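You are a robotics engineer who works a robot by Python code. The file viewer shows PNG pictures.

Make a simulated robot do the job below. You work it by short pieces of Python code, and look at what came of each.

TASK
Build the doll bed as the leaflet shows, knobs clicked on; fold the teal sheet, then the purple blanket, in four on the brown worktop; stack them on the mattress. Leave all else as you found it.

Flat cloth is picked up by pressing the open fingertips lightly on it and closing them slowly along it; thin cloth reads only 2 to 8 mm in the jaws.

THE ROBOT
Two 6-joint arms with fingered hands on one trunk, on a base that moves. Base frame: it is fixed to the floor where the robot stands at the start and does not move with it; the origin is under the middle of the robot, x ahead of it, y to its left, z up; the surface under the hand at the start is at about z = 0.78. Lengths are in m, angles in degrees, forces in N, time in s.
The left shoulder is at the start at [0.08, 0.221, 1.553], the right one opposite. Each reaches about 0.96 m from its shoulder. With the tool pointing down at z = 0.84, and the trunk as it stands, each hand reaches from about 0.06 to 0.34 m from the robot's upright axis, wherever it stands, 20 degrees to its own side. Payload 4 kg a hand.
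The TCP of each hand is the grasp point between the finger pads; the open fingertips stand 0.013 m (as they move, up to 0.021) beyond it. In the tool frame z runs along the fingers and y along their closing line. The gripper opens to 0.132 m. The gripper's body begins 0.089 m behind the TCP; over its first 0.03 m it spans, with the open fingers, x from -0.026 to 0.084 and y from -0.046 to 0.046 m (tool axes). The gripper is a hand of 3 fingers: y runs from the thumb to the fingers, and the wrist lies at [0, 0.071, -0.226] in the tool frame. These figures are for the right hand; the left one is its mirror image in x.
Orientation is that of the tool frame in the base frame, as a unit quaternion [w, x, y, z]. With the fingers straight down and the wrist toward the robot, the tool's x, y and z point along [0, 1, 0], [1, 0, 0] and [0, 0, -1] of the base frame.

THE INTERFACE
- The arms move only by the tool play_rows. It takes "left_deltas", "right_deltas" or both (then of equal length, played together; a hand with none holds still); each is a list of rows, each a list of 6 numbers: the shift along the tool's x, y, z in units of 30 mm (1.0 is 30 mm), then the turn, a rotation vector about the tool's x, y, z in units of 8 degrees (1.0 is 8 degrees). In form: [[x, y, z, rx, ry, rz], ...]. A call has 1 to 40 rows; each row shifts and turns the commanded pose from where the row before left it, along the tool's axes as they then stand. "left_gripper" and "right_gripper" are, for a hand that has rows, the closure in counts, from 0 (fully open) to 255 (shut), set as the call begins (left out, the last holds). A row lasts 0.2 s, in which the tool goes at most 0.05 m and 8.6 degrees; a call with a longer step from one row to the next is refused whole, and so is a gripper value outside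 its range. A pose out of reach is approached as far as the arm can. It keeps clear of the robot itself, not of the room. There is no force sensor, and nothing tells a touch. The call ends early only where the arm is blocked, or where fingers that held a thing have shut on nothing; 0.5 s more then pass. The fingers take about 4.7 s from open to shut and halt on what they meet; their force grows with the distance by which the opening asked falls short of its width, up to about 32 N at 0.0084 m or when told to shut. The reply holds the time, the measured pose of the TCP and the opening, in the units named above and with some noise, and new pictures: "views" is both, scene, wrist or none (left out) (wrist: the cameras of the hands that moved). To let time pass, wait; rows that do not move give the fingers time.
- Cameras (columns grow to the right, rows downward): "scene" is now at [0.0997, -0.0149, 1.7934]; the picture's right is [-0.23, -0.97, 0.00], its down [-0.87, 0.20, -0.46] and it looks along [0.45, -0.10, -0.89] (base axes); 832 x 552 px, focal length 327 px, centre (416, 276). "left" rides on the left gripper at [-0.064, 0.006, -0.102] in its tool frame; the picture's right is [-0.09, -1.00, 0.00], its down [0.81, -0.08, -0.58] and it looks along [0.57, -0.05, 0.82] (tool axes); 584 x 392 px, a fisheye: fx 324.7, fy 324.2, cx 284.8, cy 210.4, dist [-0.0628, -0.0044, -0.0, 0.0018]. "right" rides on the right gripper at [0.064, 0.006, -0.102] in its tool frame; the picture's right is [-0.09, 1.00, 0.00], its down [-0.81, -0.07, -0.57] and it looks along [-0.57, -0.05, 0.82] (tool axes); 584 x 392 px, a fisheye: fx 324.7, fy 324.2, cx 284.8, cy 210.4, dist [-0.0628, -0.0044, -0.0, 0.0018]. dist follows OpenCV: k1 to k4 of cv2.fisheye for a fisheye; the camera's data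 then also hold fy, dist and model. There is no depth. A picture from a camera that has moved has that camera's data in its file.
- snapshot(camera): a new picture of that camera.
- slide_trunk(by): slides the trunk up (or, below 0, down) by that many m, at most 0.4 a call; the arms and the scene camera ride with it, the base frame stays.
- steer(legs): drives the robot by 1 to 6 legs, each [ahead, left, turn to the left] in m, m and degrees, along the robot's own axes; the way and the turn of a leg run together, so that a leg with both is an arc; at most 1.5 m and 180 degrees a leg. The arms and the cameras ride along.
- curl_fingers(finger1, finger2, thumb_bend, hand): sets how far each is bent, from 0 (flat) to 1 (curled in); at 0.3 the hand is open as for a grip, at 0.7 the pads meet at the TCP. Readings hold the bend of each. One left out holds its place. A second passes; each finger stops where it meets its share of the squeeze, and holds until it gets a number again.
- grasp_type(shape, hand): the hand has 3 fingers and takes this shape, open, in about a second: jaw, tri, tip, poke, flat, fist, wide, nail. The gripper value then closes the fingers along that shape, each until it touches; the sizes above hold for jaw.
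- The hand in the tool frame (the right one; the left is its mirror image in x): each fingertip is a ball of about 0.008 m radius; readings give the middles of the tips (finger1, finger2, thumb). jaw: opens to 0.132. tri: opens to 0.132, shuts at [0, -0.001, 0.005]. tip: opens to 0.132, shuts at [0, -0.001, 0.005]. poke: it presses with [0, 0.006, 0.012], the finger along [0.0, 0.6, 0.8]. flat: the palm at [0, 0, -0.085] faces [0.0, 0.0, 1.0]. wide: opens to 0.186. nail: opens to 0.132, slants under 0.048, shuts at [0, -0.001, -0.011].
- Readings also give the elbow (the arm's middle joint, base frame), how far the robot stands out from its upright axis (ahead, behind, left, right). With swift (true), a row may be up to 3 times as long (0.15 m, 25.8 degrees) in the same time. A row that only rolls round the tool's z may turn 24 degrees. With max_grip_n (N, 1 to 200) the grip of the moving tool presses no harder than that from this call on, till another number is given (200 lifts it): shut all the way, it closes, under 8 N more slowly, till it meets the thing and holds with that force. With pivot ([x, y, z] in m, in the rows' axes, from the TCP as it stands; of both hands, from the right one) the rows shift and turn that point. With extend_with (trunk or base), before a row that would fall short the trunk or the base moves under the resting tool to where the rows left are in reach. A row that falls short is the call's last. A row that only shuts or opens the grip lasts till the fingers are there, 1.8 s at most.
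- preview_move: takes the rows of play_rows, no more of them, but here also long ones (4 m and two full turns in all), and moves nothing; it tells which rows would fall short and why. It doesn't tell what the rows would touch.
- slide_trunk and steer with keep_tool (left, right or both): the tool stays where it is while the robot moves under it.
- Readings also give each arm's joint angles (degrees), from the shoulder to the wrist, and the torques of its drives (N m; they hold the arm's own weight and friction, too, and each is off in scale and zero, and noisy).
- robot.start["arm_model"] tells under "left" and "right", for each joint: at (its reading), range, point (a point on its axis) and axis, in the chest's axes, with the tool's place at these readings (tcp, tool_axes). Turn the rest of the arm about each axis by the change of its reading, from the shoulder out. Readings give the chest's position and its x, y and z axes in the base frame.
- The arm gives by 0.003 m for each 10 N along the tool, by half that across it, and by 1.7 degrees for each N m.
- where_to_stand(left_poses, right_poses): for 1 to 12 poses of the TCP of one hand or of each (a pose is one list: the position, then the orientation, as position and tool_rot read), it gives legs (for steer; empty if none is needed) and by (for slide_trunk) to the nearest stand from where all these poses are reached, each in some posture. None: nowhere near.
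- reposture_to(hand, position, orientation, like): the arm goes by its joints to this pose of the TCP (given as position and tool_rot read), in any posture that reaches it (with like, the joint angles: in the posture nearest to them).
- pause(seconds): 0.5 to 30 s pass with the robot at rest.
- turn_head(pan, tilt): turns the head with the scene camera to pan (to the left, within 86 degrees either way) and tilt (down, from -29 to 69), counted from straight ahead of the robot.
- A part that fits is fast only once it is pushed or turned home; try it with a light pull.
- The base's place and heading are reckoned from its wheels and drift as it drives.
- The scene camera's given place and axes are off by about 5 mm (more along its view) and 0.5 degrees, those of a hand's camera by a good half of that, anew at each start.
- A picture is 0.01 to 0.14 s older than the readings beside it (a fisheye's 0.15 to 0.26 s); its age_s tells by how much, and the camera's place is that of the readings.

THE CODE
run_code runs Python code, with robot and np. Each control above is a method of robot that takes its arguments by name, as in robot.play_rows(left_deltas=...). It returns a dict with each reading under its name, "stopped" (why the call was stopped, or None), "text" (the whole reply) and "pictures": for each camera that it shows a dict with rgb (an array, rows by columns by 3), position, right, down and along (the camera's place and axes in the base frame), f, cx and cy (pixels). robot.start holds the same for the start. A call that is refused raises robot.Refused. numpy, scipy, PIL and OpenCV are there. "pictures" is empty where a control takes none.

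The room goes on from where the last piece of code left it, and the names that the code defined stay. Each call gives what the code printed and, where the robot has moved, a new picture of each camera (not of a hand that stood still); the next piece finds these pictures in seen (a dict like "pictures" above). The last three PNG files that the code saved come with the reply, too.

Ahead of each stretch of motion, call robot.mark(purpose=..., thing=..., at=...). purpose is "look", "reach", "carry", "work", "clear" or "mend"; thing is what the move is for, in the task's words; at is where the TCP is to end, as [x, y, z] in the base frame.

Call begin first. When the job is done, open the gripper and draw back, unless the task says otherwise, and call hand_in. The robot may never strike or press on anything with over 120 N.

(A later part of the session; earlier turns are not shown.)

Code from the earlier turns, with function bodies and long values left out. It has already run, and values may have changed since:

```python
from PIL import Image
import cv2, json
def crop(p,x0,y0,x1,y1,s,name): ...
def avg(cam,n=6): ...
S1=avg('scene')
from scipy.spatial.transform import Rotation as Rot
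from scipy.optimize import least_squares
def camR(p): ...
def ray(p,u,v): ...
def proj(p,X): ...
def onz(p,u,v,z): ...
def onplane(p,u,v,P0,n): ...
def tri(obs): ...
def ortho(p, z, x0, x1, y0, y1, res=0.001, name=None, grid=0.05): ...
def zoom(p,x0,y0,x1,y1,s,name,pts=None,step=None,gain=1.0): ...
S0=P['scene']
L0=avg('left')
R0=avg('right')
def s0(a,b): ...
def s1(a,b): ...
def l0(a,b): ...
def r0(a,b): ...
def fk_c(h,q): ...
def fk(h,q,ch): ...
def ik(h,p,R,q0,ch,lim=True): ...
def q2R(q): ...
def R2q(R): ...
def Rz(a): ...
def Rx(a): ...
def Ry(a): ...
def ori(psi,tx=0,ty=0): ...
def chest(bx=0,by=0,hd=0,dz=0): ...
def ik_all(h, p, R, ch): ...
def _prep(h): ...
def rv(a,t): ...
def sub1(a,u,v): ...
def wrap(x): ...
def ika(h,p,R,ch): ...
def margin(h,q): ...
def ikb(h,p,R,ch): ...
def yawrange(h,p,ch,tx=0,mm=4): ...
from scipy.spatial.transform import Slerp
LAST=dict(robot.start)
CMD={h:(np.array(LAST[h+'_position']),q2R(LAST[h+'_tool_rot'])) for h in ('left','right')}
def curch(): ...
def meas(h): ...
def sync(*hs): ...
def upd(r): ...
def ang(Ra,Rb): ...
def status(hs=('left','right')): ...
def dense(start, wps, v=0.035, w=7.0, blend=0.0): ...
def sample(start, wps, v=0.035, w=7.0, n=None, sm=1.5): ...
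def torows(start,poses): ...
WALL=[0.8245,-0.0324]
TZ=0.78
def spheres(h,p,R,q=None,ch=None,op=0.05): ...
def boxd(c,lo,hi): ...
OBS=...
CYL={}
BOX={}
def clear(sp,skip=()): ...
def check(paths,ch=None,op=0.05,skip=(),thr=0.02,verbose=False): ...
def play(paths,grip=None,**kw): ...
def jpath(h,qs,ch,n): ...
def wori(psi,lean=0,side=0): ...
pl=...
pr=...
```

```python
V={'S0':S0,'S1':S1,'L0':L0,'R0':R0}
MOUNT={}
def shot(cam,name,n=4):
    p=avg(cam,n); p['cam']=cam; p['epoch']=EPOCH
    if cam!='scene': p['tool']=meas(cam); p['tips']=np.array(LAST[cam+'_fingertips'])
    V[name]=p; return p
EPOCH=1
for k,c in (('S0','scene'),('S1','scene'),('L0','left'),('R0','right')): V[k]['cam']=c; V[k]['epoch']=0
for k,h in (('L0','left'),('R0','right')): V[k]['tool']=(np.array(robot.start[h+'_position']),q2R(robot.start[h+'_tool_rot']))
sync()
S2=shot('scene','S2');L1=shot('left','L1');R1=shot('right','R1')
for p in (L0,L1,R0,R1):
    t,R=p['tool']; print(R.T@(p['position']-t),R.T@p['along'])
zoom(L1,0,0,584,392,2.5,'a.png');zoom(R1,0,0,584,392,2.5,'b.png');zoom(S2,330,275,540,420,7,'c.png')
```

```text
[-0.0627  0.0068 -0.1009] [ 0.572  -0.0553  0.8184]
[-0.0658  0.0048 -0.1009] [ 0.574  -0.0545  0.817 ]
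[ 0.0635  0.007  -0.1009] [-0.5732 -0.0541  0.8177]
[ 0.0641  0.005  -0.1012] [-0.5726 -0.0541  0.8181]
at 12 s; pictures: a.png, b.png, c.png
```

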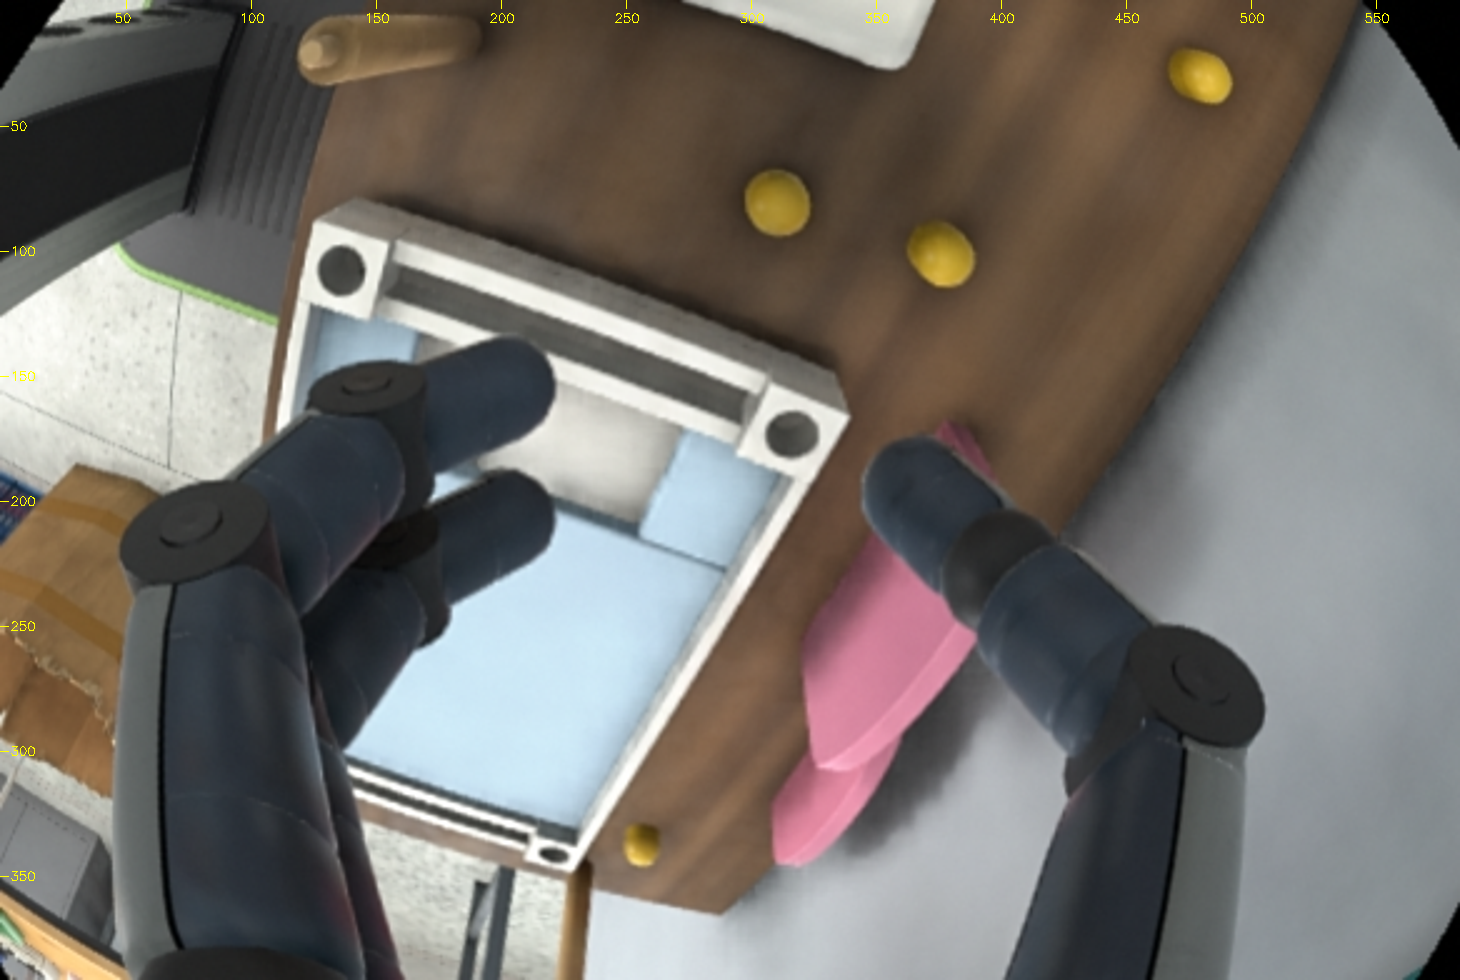

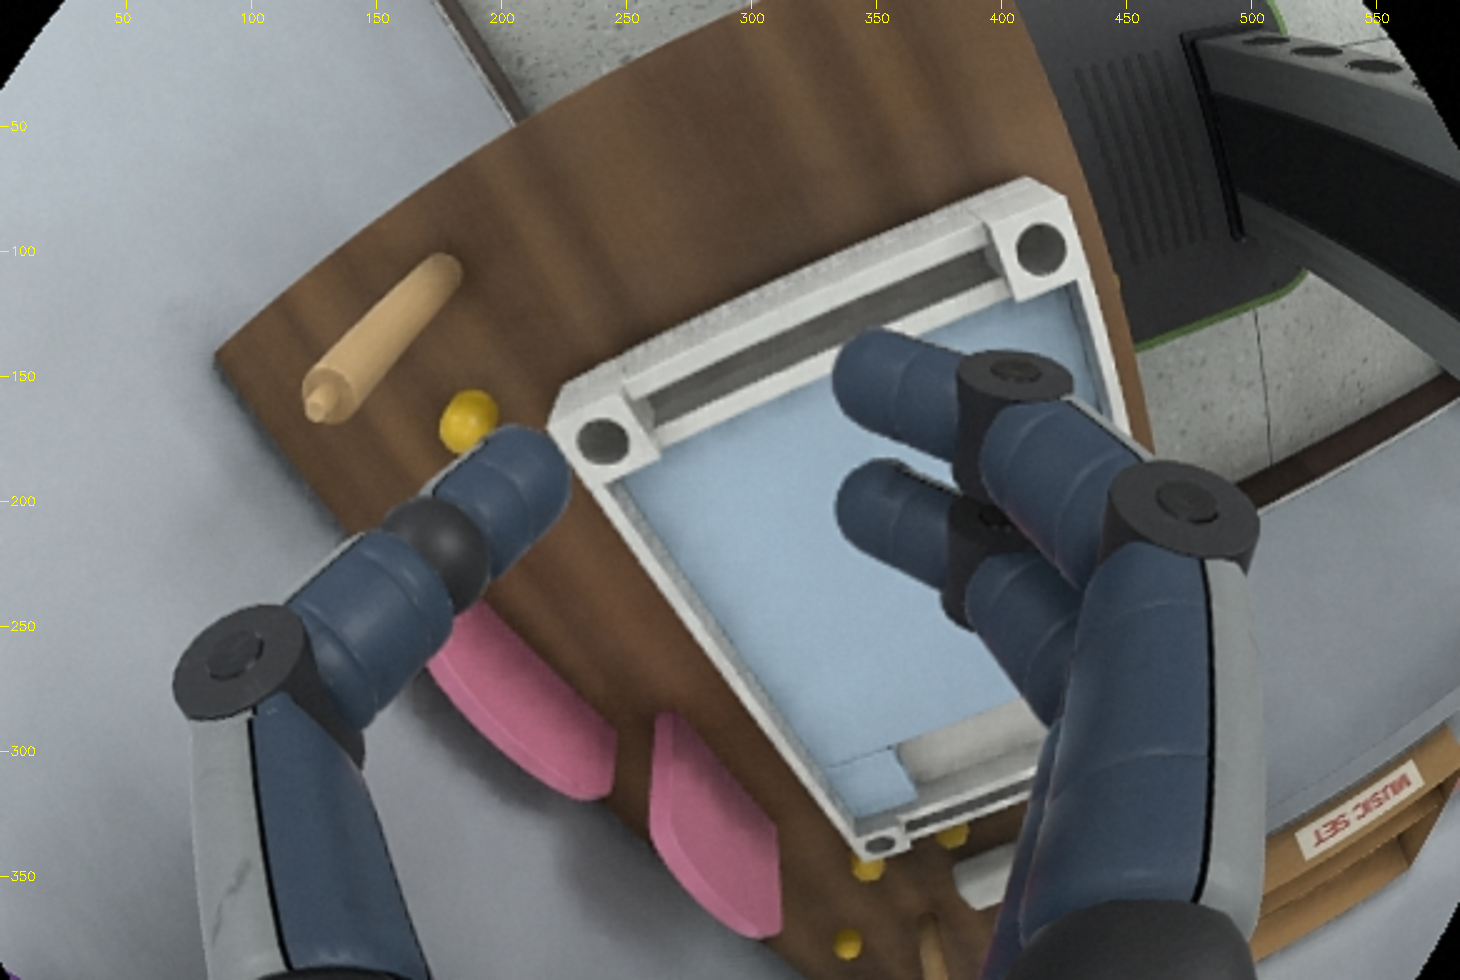

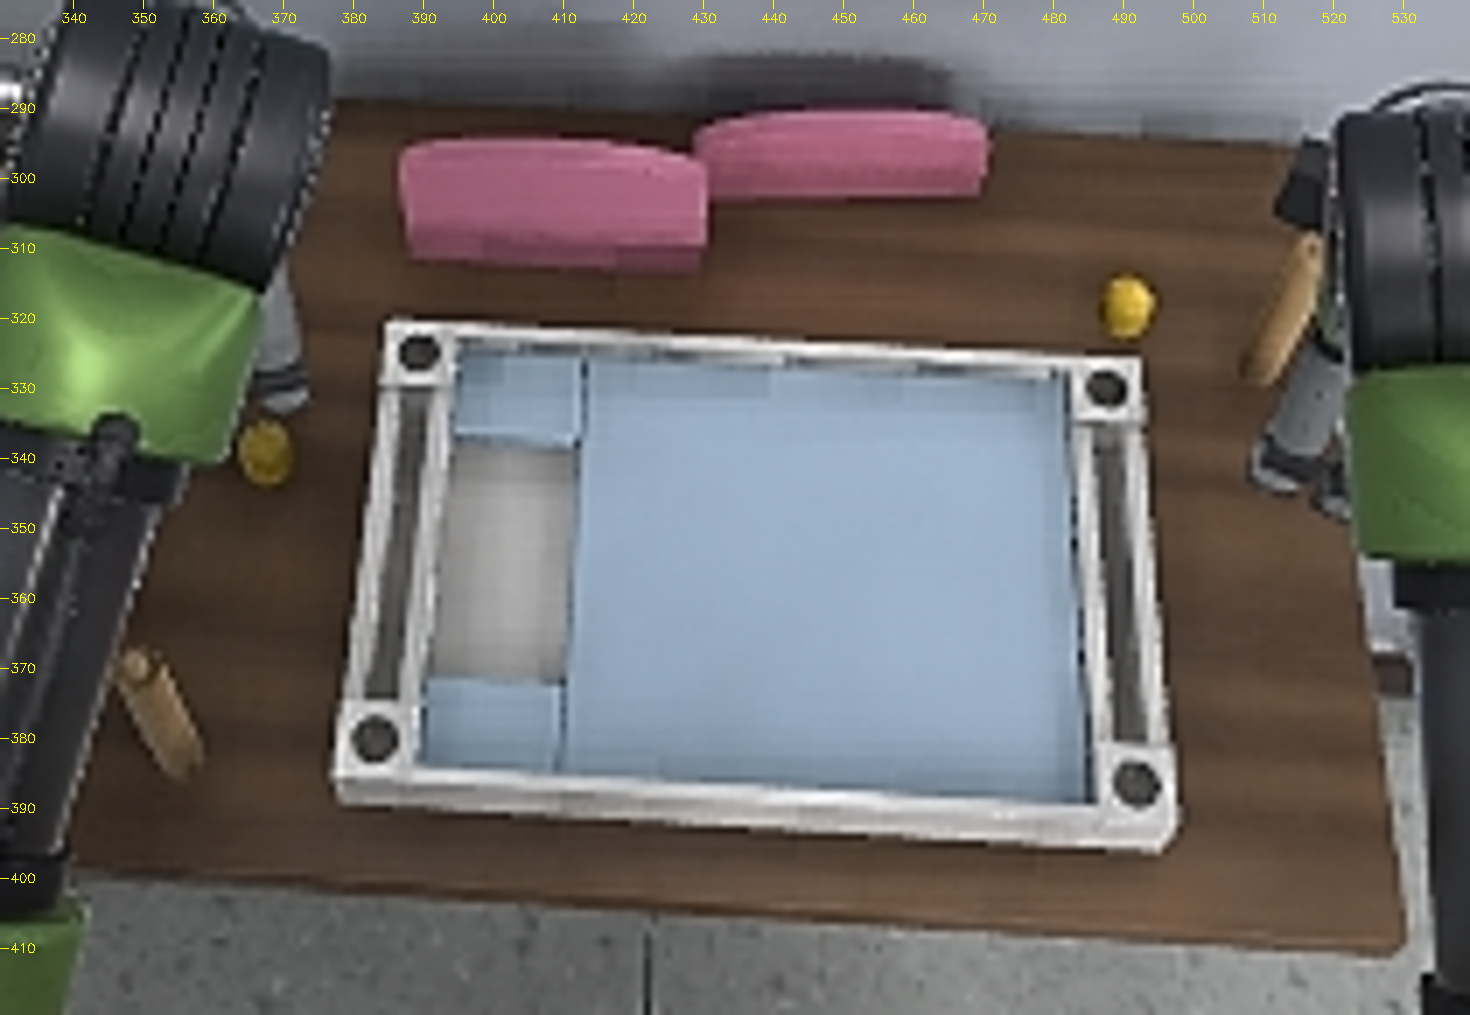

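```python
from scipy import ndimage as ndi
def blob(p,u,v,kind,R=25,S=4):
    rgb=np.asarray(p['rgb'],float); H,W=rgb.shape[:2]
    x0=max(int(u-R),0);y0=max(int(v-R),0);x1=min(int(u+R+1),W);y1=min(int(v+R+1),H)
    c=cv2.resize(rgb[y0:y1,x0:x1],None,fx=S,fy=S,interpolation=cv2.INTER_CUBIC)
    iu,iv=int((u-x0+.5)*S),int((v-y0+.5)*S)
    if kind=='hole':
        g=c.mean(2); lo=np.median(g[iv-3:iv+4,iu-3:iu+4]); hi=np.percentile(g,85); m=g<(lo+hi)/2+0.1*(hi-lo)
    else:
        g=(c[...,0]*.4+c[...,1]*.6)-c[...,2]; s=g/(c[...,0]+10); lo=np.percentile(s,30); hi=np.median(s[iv-5:iv+6,iu-5:iu+6]); hi=max(hi,0.65); m=(s>(lo+hi)/2)
    lab,n=ndi.label(m); 
    k=lab[iv,iu]
    if k==0:
        ii=ndi.distance_transform_edt(lab==0,return_distances=False,return_indices=True); k=lab[ii[0][iv,iu],ii[1][iv,iu]]
    m=ndi.binary_fill_holes(lab==k); yy,xx=np.nonzero(m)
    return (x0+(xx.mean()+.5)/S-.5,y0+(yy.mean()+.5)/S-.5,np.sqrt(m.sum()/np.pi)/S)
OB=[]  # (view,point,u,v,sigma)
def ob(vn,pt,u,v,s=0.7,kind=None,R=25):
    global OB
    if kind:
        u2,v2,rr=blob(V[vn],u,v,kind,R); print(vn,pt,'%.1f %.1f -> %.2f %.2f r %.1f'%(u,v,u2,v2,rr)); u,v=u2,v2
    OB=[o for o in OB if (o[0],o[1])!=(vn,pt)]; OB.append((vn,pt,u,v,s))
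z=lambda a,b,s=2.5,x0=0,y0=0:(x0+a/s-.5,y0+b/s-.5)
for pt,(a,b) in {'HN':(342,270),'HF':(792,433)}.items(): ob('L1',pt,*z(a,b),0.4,'hole',16)
ob('L1','FF',*z(554,854),0.5,'hole',9)
for pt,(a,b) in {'FN':(1041,249),'FF':(603,441)}.items(): ob('R1',pt,*z(a,b),0.4,'hole',16)
ob('R1','HF',*z(880,845),0.5,'hole',9)
for pt,(a,b) in {'HN':(375,739),'HF':(419,353),'FN':(1137,784),'FF':(1106,388)}.items(): ob('S2',pt,*z(a,b,7,330,275),0.3,'hole',6)
for pt,(a,b) in {'HN':(629,933),'HF':(589,707),'FN':(1082,822),'FF':(1013,610)}.items(): ob('S0',pt,*z(a,b,5,220,130),0.3,'hole',5)
for pt,(a,b) in {'HN':(365,484),'HF':(479,262),'FN':(880,808),'FF':(956,524)}.items(): ob('S1',pt,*z(a,b,5,400,330),0.3,'hole',6)
for vn,pt,q in [('L1','kA',z(778,203)),('L1','kB',z(941,254)),('L1','kC',z(1200,76)),('L1','kD',z(642,845)),('L0','kA',z(640,120)),('L0','kB',z(429,156)),('R0','kD',z(1241,43)),('R1','kC',z(848,944)),
  ('S2','kA',z(265,453,7,330,275)),('S2','kD',z(1128,306,7,330,275)),('S0','kA',s0(511,797)[1:]),('S0','kB',s0(484,720)[1:]),('S0','kD',s0(1016,564)[1:]),('S1','kA',s1(356,277)[1:]),('S1','kB',s1(385,199)[1:]),('S1','kD',s1(991,479)[1:])]:
    ob(vn,pt,*q,0.6,'knob',24 if vn[0]!='S' else 7)
def circ3(c,r,p,n=40):
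    d=c-p['position']; d/=np.linalg.norm(d); a=np.cross(d,[0.3,0.2,1]);a/=np.linalg.norm(a);b=np.cross(d,a)
    return np.array([c+r*(np.cos(t)*a+np.sin(t)*b) for t in np.linspace(0,2*np.pi,n)])
for h,p,nm in (('left',L1,'a.png'),('right',R1,'b.png')):
    t,R=p['tool']; pts=np.vstack([proj(p,circ3(t+R@c,0.008,p)) for c in p['tips']])
    zoom(p,150,110,430,260,5,nm,pts,gain=1.5)
print([robot.snapshot(camera='left')['pictures']['left']['position'] for i in range(4)])
```

```text
L1 HN 136.3 107.5 -> 136.21 107.84 r 10.0
L1 HF 316.3 172.7 -> 316.30 173.47 r 10.2
L1 FF 221.1 341.1 -> 221.09 341.55 r 4.3
R1 FN 415.9 99.1 -> 415.98 99.31 r 10.4
R1 FF 240.7 175.9 -> 240.88 176.27 r 10.0
R1 HF 351.5 337.5 -> 351.63 337.53 r 4.6
S2 HN 383.1 380.1 -> 383.16 380.17 r 3.6
S2 HF 389.4 324.9 -> 389.43 324.97 r 3.0
S2 FN 491.9 386.5 -> 491.91 386.56 r 3.6
S2 FF 487.5 329.9 -> 487.67 330.12 r 3.0
S0 HN 345.3 316.1 -> 345.30 316.44 r 3.0
S0 HF 337.3 270.9 -> 337.24 270.97 r 2.7
S0 FN 435.9 293.9 -> 436.05 294.28 r 2.8
S0 FF 422.1 251.5 -> 422.22 251.55 r 2.5
S1 HN 472.5 426.3 -> 472.33 426.67 r 3.4
S1 HF 495.3 381.9 -> 495.28 381.94 r 2.9
S1 FN 575.5 491.1 -> 575.74 491.51 r 4.1
S1 FF 590.7 434.3 -> 590.83 434.70 r 3.5
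L1 kA 310.7 80.7 -> 310.40 80.73 r 12.5
L1 kB 375.9 101.1 -> 375.44 101.38 r 12.8
L1 kC 479.5 29.9 -> 479.32 30.04 r 11.8
L1 kD 256.3 337.5 -> 256.39 336.70 r 7.3
L0 kA 255.5 47.5 -> 255.35 47.84 r 15.3
L0 kB 171.1 61.9 -> 171.33 61.48 r 15.5
R0 kD 495.9 16.7 -> 495.09 17.00 r 14.9
R1 kC 338.7 377.1 -> 338.77 376.96 r 6.0
S2 kA 367.4 339.2 -> 368.14 339.94 r 3.5
S2 kD 490.6 318.2 -> 490.64 318.36 r 4.2
S0 kA 321.7 288.9 -> 321.98 289.13 r 3.5
S0 kB 316.3 273.5 -> 316.24 274.38 r 3.5
S0 kD 422.7 242.3 -> 422.88 242.40 r 3.4
S1 kA 470.7 384.9 -> 470.84 384.83 r 3.5
S1 kB 476.5 369.3 -> 476.90 369.33 r 3.7
S1 kD 597.7 425.3 -> 596.81 426.03 r 4.5
[array([0.5692, 0.2396, 1.0729]), array([0.5692, 0.2396, 1.0729]), array([0.5692, 0.2396, 1.0729]), array([0.5692, 0.2396, 1.0729])]
at 12 s; pictures: a.png, b.png
```

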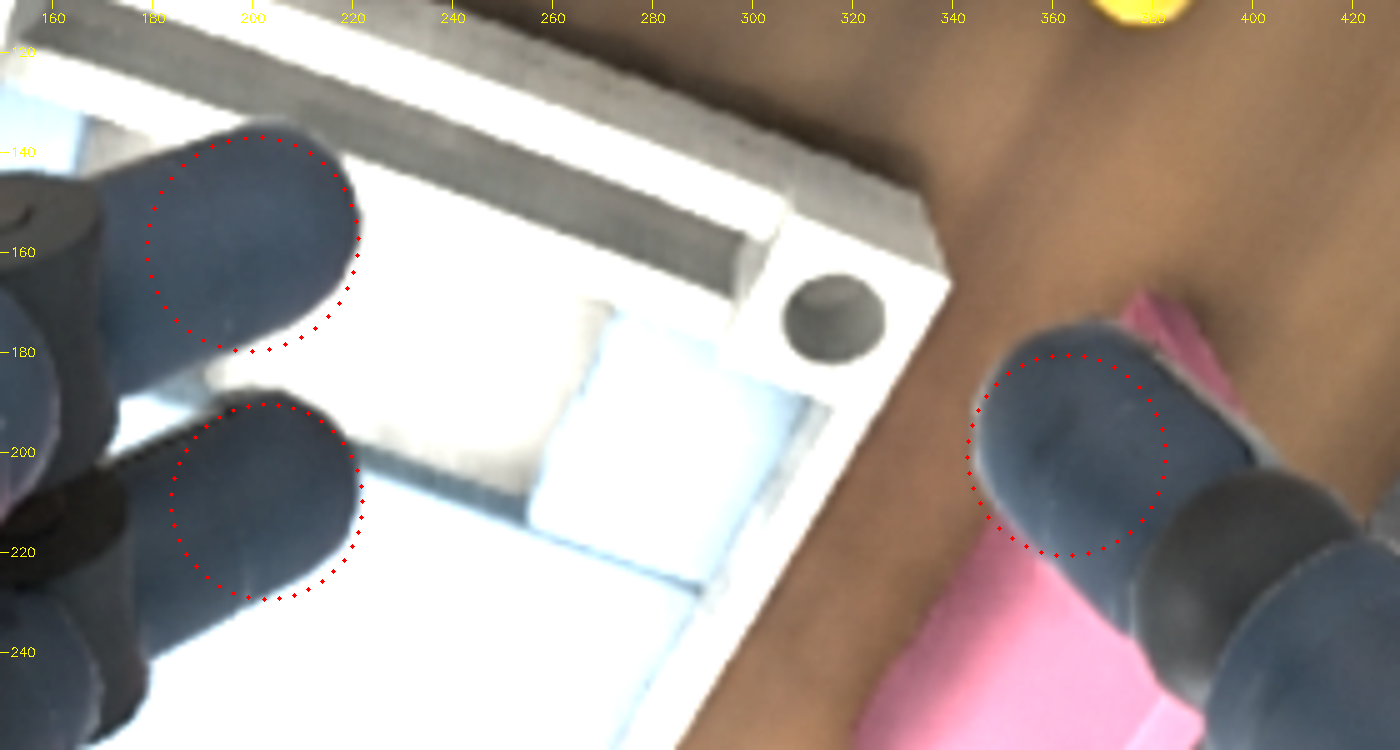

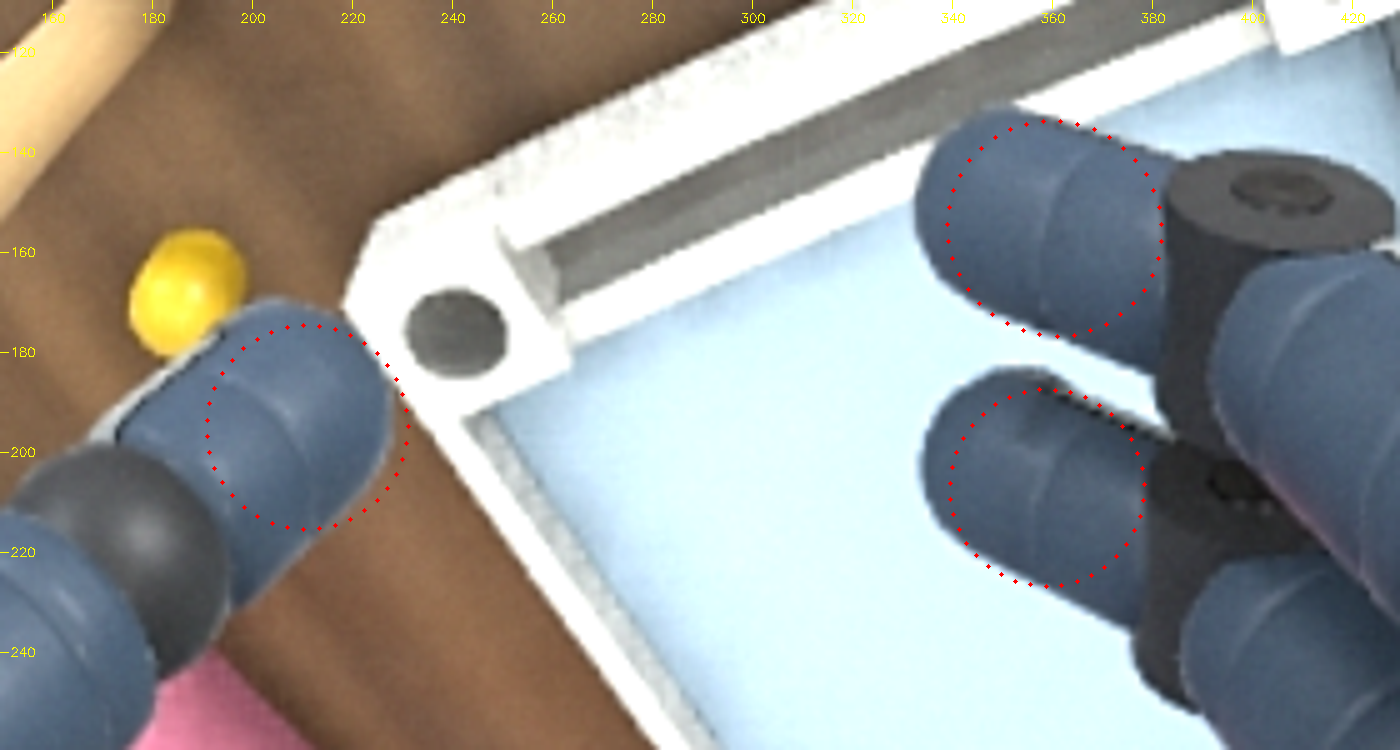

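```python
def orth(R):
    U,_,Vt=np.linalg.svd(R); return U@Vt
MOUNT={}
for h,s in(('left',-1),('right',1)):
    ps=[p for p in V.values() if p['cam']==h]
    MOUNT[h]=(np.array([s*0.064,0.006,-0.102]),orth(np.mean([p['tool'][1].T@camR(p) for p in ps],0)))
    print(MOUNT[h][1].T)
def toolof(p):
    t,M=MOUNT[p['cam']]; R=camR(p)@M.T; return p['position']-R@t,R
CAL={c:np.zeros(6) for c in('scene','left','right')}; EP={}
CUR_EPOCH=1
def cor(p,cal=None,ep=None):
    cal=CAL if cal is None else cal; ep=EP if ep is None else ep
    c=cal[p['cam']]; R=camR(p); pos=p['position']+R@c[:3]; R=R@Rot.from_rotvec(c[3:]).as_matrix()
    e=ep.get(p['epoch'])
    if e is not None:
        Q=Rz(np.degrees(e[2])); pos=Q@pos+[e[0],e[1],0]; R=Q@R
    o=dict(p); o.update(position=pos,right=R[:,0],down=R[:,1],along=R[:,2]); return o
TIP=[]  # (view, point in tool frame, u, v)
PT={}; EXTRA=[]
def BA(verbose=True):
    global CAL,EP
    names=sorted({o[1] for o in OB if sum(1 for x in OB if x[1]==o[1])>1}); obs=[o for o in OB if o[1] in names]
    eps=sorted({V[o[0]]['epoch'] for o in obs}-{CUR_EPOCH}); vs=sorted({o[0] for o in obs})
    x0=np.r_[np.concatenate([CAL[c] for c in('scene','left','right')]),np.zeros(3*len(eps)),np.concatenate([tri([(cor(V[o[0]]),o[2],o[3]) for o in obs if o[1]==n])[0] for n in names])]
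    def un(x):
        cal={c:x[6*i:6*i+6] for i,c in enumerate(('scene','left','right'))}; ep={e:x[18+3*i:21+3*i] for i,e in enumerate(eps)}
        k=18+3*len(eps); return cal,ep,{n:x[k+3*i:k+3*i+3] for i,n in enumerate(names)}
    def f(x,raw=False):
        cal,ep,pt=un(x); out=[]; rr=[]
        for vn in vs:
            oo=[o for o in obs if o[0]==vn]; pc=cor(V[vn],cal,ep)
            d=np.atleast_2d(proj(pc,[pt[o[1]] for o in oo]))-[o[2:4] for o in oo]
            base=0.5 if V[vn]['cam']!='scene' else 0.15
            out+=list((d/np.hypot(np.array([o[4] for o in oo]),base)[:,None]).ravel()); rr+=[(vn,o[1],np.round(e,1)) for o,e in zip(oo,d)]
        for vn,c,u,v in TIP:
            t,R=toolof(V[vn]); d=proj(cor(V[vn],cal,{}),t+R@np.array(c))-[u,v]; out+=list(d/2.0); rr.append((vn,'tip',np.round(d,1)))
        out+=list(cal['scene']/[.005,.005,.008,.009,.009,.009])
        for h in('left','right'): out+=list(cal[h]/[.003,.003,.004,.005,.005,.005])
        for e in eps: out+=list(ep[e]/[.004,.004,.004])
        for g in EXTRA: out+=list(g(pt))
        return rr if raw else np.array(out)
    s=least_squares(f,x0,loss='soft_l1',f_scale=1.5,x_scale=0.001)
    cal,ep,pt=un(s.x); CAL.update(cal); EP.clear(); EP.update(ep); PT.update(pt)
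    cov=np.linalg.inv(s.jac.T@s.jac); sd=un(np.sqrt(np.diag(cov)))
    if verbose:
        for c in CAL: print(c,np.round(CAL[c][:3]*1000,1),np.round(np.degrees(CAL[c][3:]),2),'sd',np.round(sd[0][c][:3]*1000,1))
        print(EP)
        for n in names: print(n,pt[n],'sd',np.round(sd[2][n]*1000,1))
        print([r for r in f(s.x,True) if np.abs(r[2]).max()>1.2])
for vn,pt,q,s in [('L0','p1top',z(1262,372),.7),('L1','p1top',z(314,52),.7),('S0','p1top',s0(466,928)[1:],.5),('S1','p1top',s1(250,353)[1:],.5),('S2','p1top',z(135,662,7,330,275),.5),
 ('R0','p4top',z(1421,365),1),('R1','p4top',z(315,407),.7),('S2','p4top',z(1312,238,7,330,275),.6),('S1','p4top',s1(1177,508)[1:],.6),
 ('R0','tFR',z(415,376),.7),('S2','tFR',z(1405,953,7,330,275),1),('R1','tBR',z(215,356),.7),('L1','tBR',z(722,913),.7),('S1','tBR',s1(1172,432)[1:],.7),('S0','tBR',(438.7,217.3),.7),
 ('L0','cHN',z(1202,52),.6),('L1','cHN',z(314,220),.6),('S2','cHN',z(331,777,7,330,275),.6),('L1','cHF',z(850,415),.6),('R1','cHF',z(862,862),.8),('S2','cHF',z(386,320,7,330,275),.6),
 ('R0','cFN',z(354,76),.6),('R1','cFN',z(1065,195),.6),('R0','cFF',z(1190,13),.7),('R1','cFF',z(546,426),.7),('L1','cFF',z(574,873),.8),('S2','cFF',z(1141,358,7,330,275),.6)]: ob(vn,pt,*q,s)
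TIP[:]=[('L1',[-0.012,0.0313,0.005],200.5,155.5),('L1',[0.012,0.0313,0.005],202.5,207),('L1',[0,-0.0325,0.004],364.5,195),
        ('R1',[0.012,0.0285,0.005],354,153),('R1',[-0.012,0.0285,0.005],353.5,203.5),('R1',[0,-0.0300,0.004],207,190)]
EXTRA[:]=[lambda pt:[(pt[a][2]-pt['HN'][2])/0.0003 for a in('HF','FN','FF','cHN','cHF','cFN','cFF')]+[(pt[a][2]-pt['kA'][2])/0.0005 for a in('kB','kC','kD')]+[(pt['tFR'][2]-pt['tBR'][2])/0.0005]]
BA()
print(np.linalg.norm(PT['HN']-PT['HF']),np.linalg.norm(PT['FN']-PT['FF']),np.linalg.norm(PT['HN']-PT['FN']),np.linalg.norm(PT['HF']-PT['FF']))
```

```text
[[-0.0934 -0.9956 -0.0014]
 [ 0.8142 -0.0755 -0.5756]
 [ 0.573  -0.0549  0.8177]]
[[-0.0922  0.9957  0.0013]
 [-0.8144 -0.0747 -0.5754]
 [-0.5729 -0.0541  0.8178]]
scene [-2.8  4.6  2.9] [-0.17 -0.19 -0.17] sd [3.  3.3 1.4]
left [-0.2 -0.3  3.6] [ 0.15  0.44 -0.09] sd [0.7 0.6 0.8]
right [ 1.5  1.3 -0.6] [-0.14 -0.03  0.19] sd [0.7 0.6 0.9]
{0: array([-0.0022, -0.001 ,  0.0007])}
FF [ 0.6635 -0.1645  0.824 ] sd [0.6 0.6 1. ]
FN [ 0.4973 -0.1704  0.824 ] sd [0.7 0.6 1. ]
HF [0.6533 0.1303 0.824 ] sd [0.6 0.6 1. ]
HN [0.4872 0.1243 0.824 ] sd [0.7 0.7 1. ]
cFF [ 0.6791 -0.1793  0.824 ] sd [0.8 0.6 1. ]
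cFN [ 0.482  -0.1865  0.824 ] sd [0.8 0.6 1. ]
cHF [0.6678 0.1462 0.824 ] sd [0.8 0.8 1. ]
cHN [0.4709 0.1389 0.824 ] sd [0.8 0.7 1. ]
kA [0.6173 0.1953 0.7866] sd [0.6 0.6 1.7]
kB [0.6794 0.2068 0.7866] sd [0.9 0.6 1.8]
kC [0.7348 0.336  0.7867] sd [1.4 1.6 1.8]
kD [ 0.7232 -0.182   0.7865] sd [1.2 0.8 1.7]
p1top [0.4855 0.2077 0.8963] sd [0.8 0.6 1.2]
p4top [ 0.7024 -0.2416  0.8959] sd [1.5 0.6 1.6]
tBR [ 0.8254 -0.2698  0.7759] sd [2.  1.2 2.2]
tFR [ 0.4587 -0.2848  0.7759] sd [1.3 1.2 2.3]
[('S1', 'p4top', array([-0.3, -1.3])), ('S2', 'p4top', array([2.1, 0.5])), ('S2', 'tFR', array([ 1.3, -0.7])), ('L1', 'tip', array([-1.4, -2.3])), ('L1', 'tip', array([1.8, 1.6])), ('R1', 'tip', array([ 0.3, -3.3]))]
0.1662068438424288 0.16636164450595614 0.2948450428918994 0.2949862147900228
at 12 s; pictures: none, as the robot has not moved
```

```python
zoom(L1,290,155,410,355,6.5,'a.png',gain=1.1)
zoom(R1,160,230,330,385,8,'b.png',gain=1.2)
a=ortho(cor(L1),0.818,0.455,0.69,0.09,0.16,0.0002,None,0.01); b=ortho(cor(R1),0.818,0.455,0.69,-0.2,-0.13,0.0002,None,0.01)
Image.fromarray(np.hstack([a,b])).save('c.png')
# knuckles in the tool frame
for nm,p,q,x in(('thumb knuckle',L1,z(1200,680),-0.012),('thumb dist',L1,z(1000,570),0),('finger knuckle',L1,z(192,520),-0.023),('finger dist',L1,z(368,385),-0.021)):
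    t,R=toolof(p); X=onplane(cor(p),*q,t+R@[x,0,0],R[:,0]); print(nm,R.T@(X-t))
```

```text
thumb knuckle [-0.012  -0.0524 -0.0486]
thumb dist [ 0.     -0.0409 -0.0146]
finger knuckle [-0.023   0.0497 -0.0479]
finger dist [-0.021   0.0432 -0.0154]
at 12 s; pictures: a.png, b.png, c.png
```

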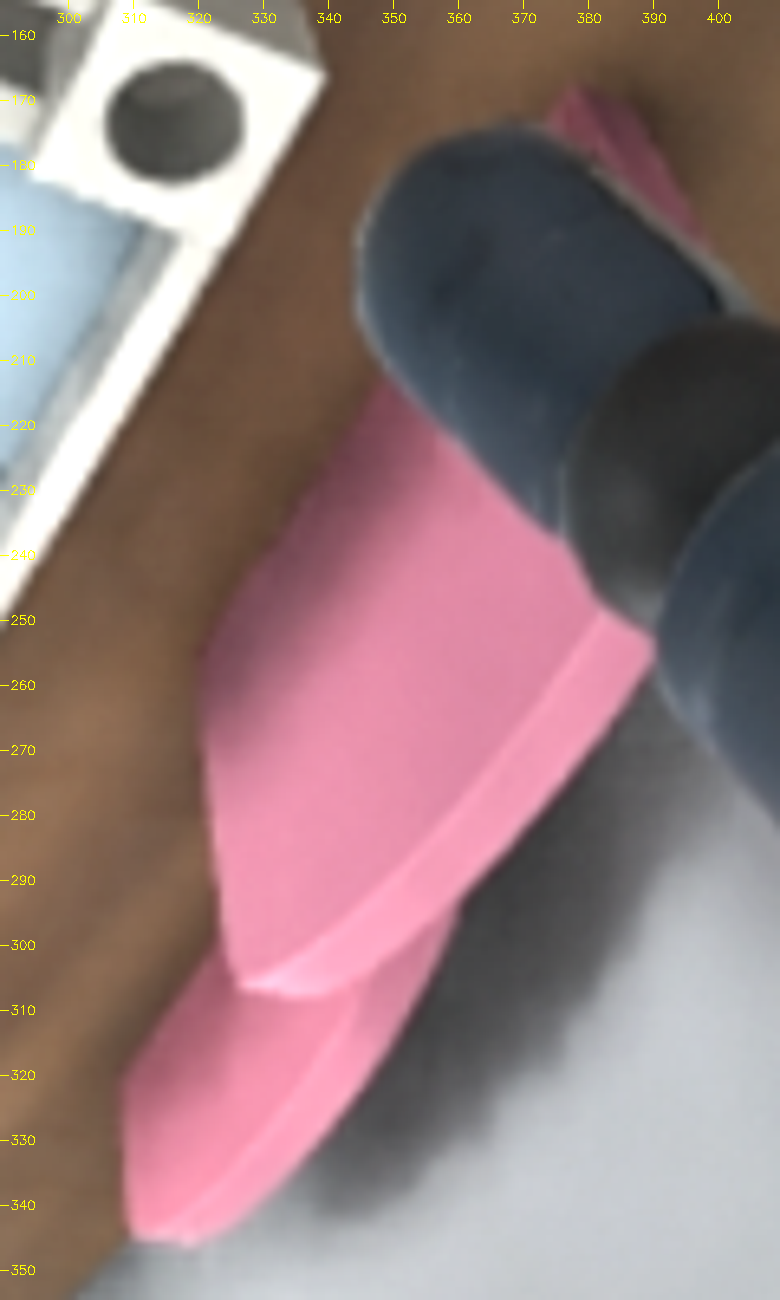

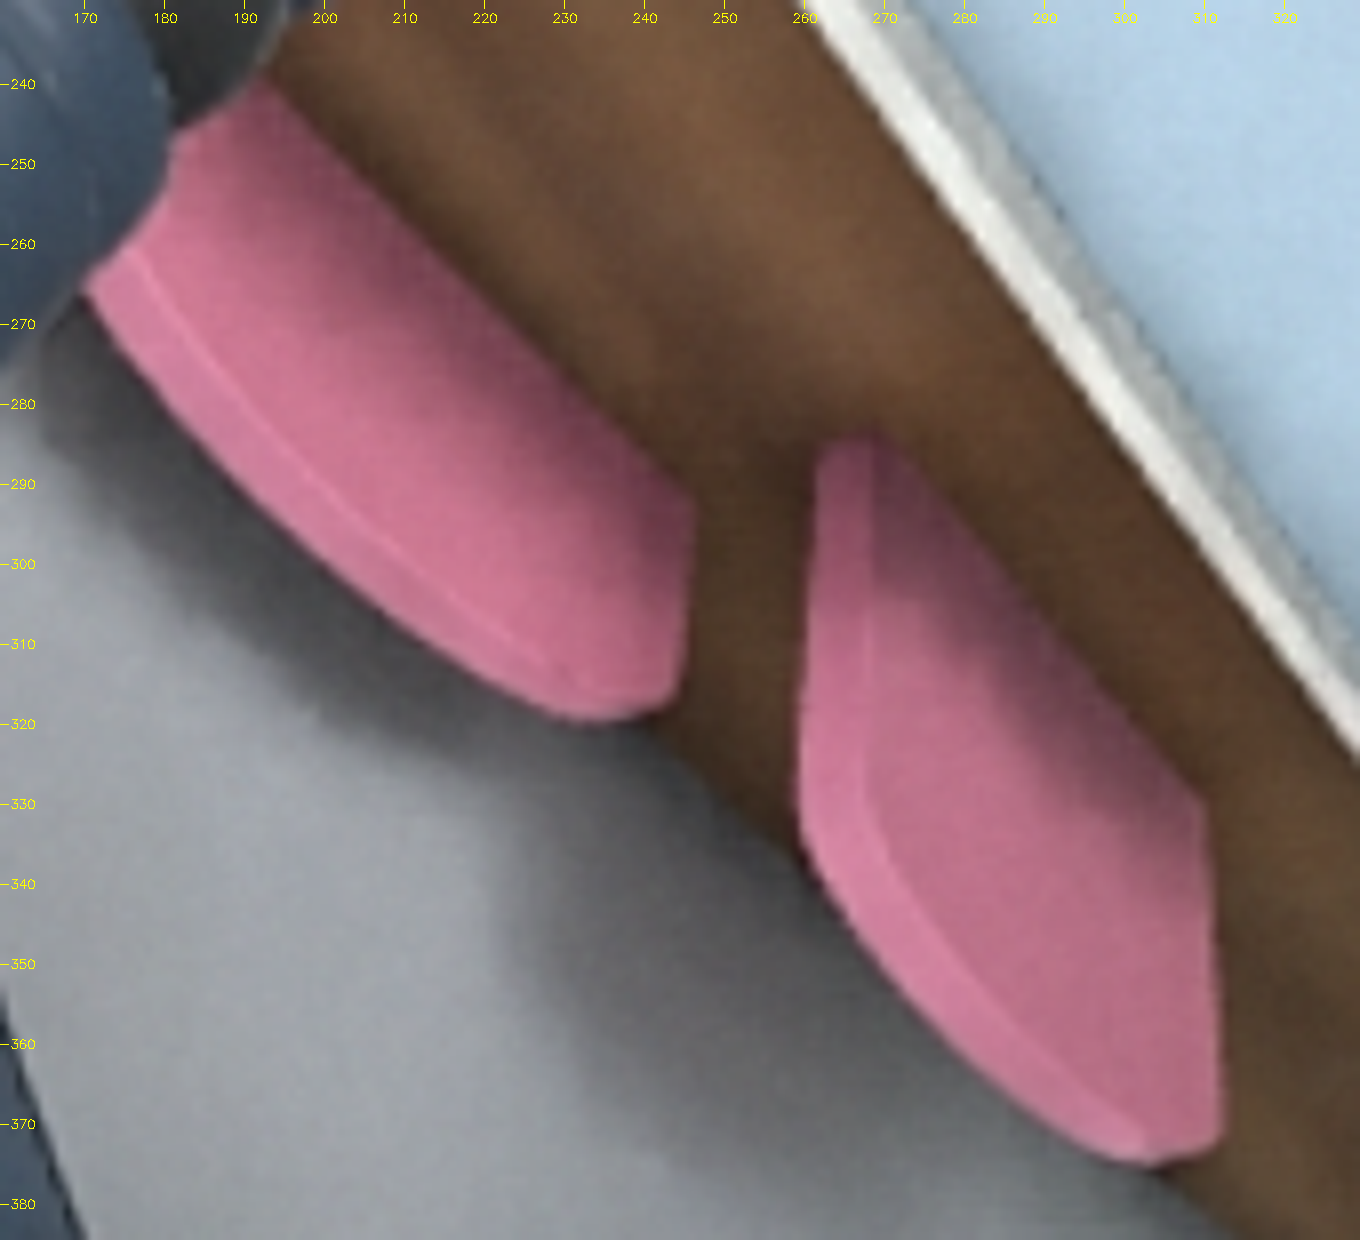

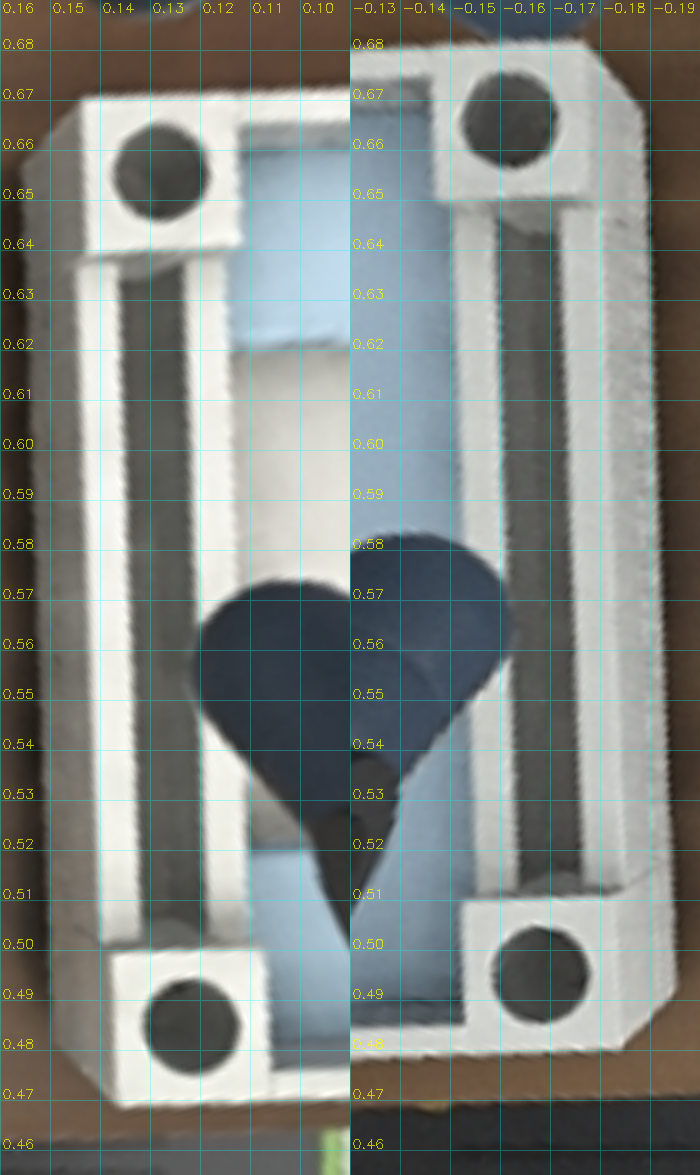

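```python
TZ=0.7755
cL,cR,cS=cor(L1),cor(R1),cor(S2)
print('HB R1',[onz(cR,*q,TZ) for q in[(269,283.5),(262,285),(310,330)]])
print('HB L1',[onz(cL,*q,TZ) for q in[(320.5,254),(378,167),(386,171)]])
print('FB',onz(cR,246.5,293,TZ),onz(cR,193,240,TZ),onz(cL,308.5,321,TZ))
print('S2',[onz(cS,*z(a,b,7,330,275),TZ) for a,b in[(412,260),(700,271),(715,200),(978,195)]])
def outline(p,kind,box,S=4):
    x0,y0,x1,y1=box; c=cv2.resize(np.asarray(p['rgb'],float)[y0:y1,x0:x1],None,fx=S,fy=S,interpolation=cv2.INTER_CUBIC); return c
def board_pts(c,yaw,L,t,h0,h1,R=None):
    s=np.linspace(-1,1,21); top=h0+(h1-h0)*np.sqrt(1-s**2)
    prof=np.vstack([np.stack([s*L/2,top],1),[[L/2,h] for h in np.linspace(h0,0,6)],[[u,0] for u in np.linspace(L/2,-L/2,10)],[[-L/2,h] for h in np.linspace(0,h0,6)]])
    P_=np.vstack([np.stack([np.full(len(prof),d),prof[:,0],prof[:,1]],1) for d in(-t/2,t/2)])
    R=Rz(yaw) if R is None else R
    return P_@R.T+np.array(c)
for nm,p,pts in(('HBfront',cR,[(268.5,329),(272,340),(280,351.5),(290,362.5),(302,372),(312,370.5)]),('HBfrontL',cL,[(326,306),(335,301.5),(350,289),(365,272),(382,249)])):
    print(nm,[onplane(p,*q,[0.727,0.08,0],Rz(3)@[1,0,0]) for q in pts])
```

```text
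HB R1 [array([0.7305, 0.017 , 0.7755]), array([0.7407, 0.0159, 0.7755]), array([0.7239, 0.1501, 0.7755])]
HB L1 [array([0.7293, 0.013 , 0.7755]), array([0.7249, 0.1458, 0.7755]), array([0.7357, 0.146 , 0.7755])]
FB [0.7693 0.0223 0.7755] [ 0.7815 -0.0921  0.7755] [ 0.7853 -0.1198  0.7755]
S2 [array([0.7239, 0.1465, 0.7755]), array([0.7304, 0.0126, 0.7755]), array([0.7689, 0.0081, 0.7755]), array([ 0.783 , -0.1158,  0.7755])]
HBfront [array([0.7301, 0.0204, 0.8499]), array([0.7296, 0.0295, 0.8614]), array([0.7286, 0.0498, 0.8681]), array([0.7272, 0.0767, 0.8721]), array([0.7253, 0.1126, 0.8718]), array([0.7234, 0.1481, 0.8544])]
HBfrontL [array([0.7307, 0.0093, 0.855 ]), array([0.7298, 0.0275, 0.8625]), array([0.7283, 0.0559, 0.8687]), array([0.7269, 0.0826, 0.8702]), array([0.7253, 0.1115, 0.869 ])]
at 12 s; pictures: none, as the robot has not moved
```

```python
HB=dict(c=[0.7327,0.0805,TZ],yaw=2.5,L=0.132,t=0.0115,h0=0.072,h1=0.096)
FB=dict(c=[0.7830,-0.0510,TZ],yaw=6.3,L=0.132,t=0.0115,h0=0.042,h1=0.060)
pts=np.vstack([board_pts(**HB),board_pts(**FB)])
zoom(L1,290,155,410,355,6.5,'a.png',proj(cL,pts),gain=1.1)
zoom(R1,160,230,330,385,8,'b.png',proj(cR,pts),gain=1.2)
zoom(S2,375,280,480,325,13,'c.png',proj(cS,pts))
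print([onplane(cR,*q,np.array(FB['c'])-[0.0057,0,0],Rz(6.3)@[1,0,0]) for q in [(176,260),(190,279),(210,298),(230,313),(244,314)]])
print([onplane(cL,*q,np.array(FB['c'])-[0.0057,0,0],Rz(6.3)@[1,0,0]) for q in [(310,344),(320,339),(335,324),(344,310)]])
```

```text
[array([ 0.7833, -0.1055,  0.8242]), array([ 0.7804, -0.0793,  0.8316]), array([ 0.7765, -0.0433,  0.8332]), array([ 0.7723, -0.0054,  0.8304]), array([0.7693, 0.0217, 0.8139])]
[array([ 0.7848, -0.1188,  0.8197]), array([ 0.7811, -0.0853,  0.831 ]), array([ 0.7761, -0.0399,  0.8356]), array([ 0.7732, -0.014 ,  0.8318])]
at 12 s; pictures: a.png, b.png, c.png
```

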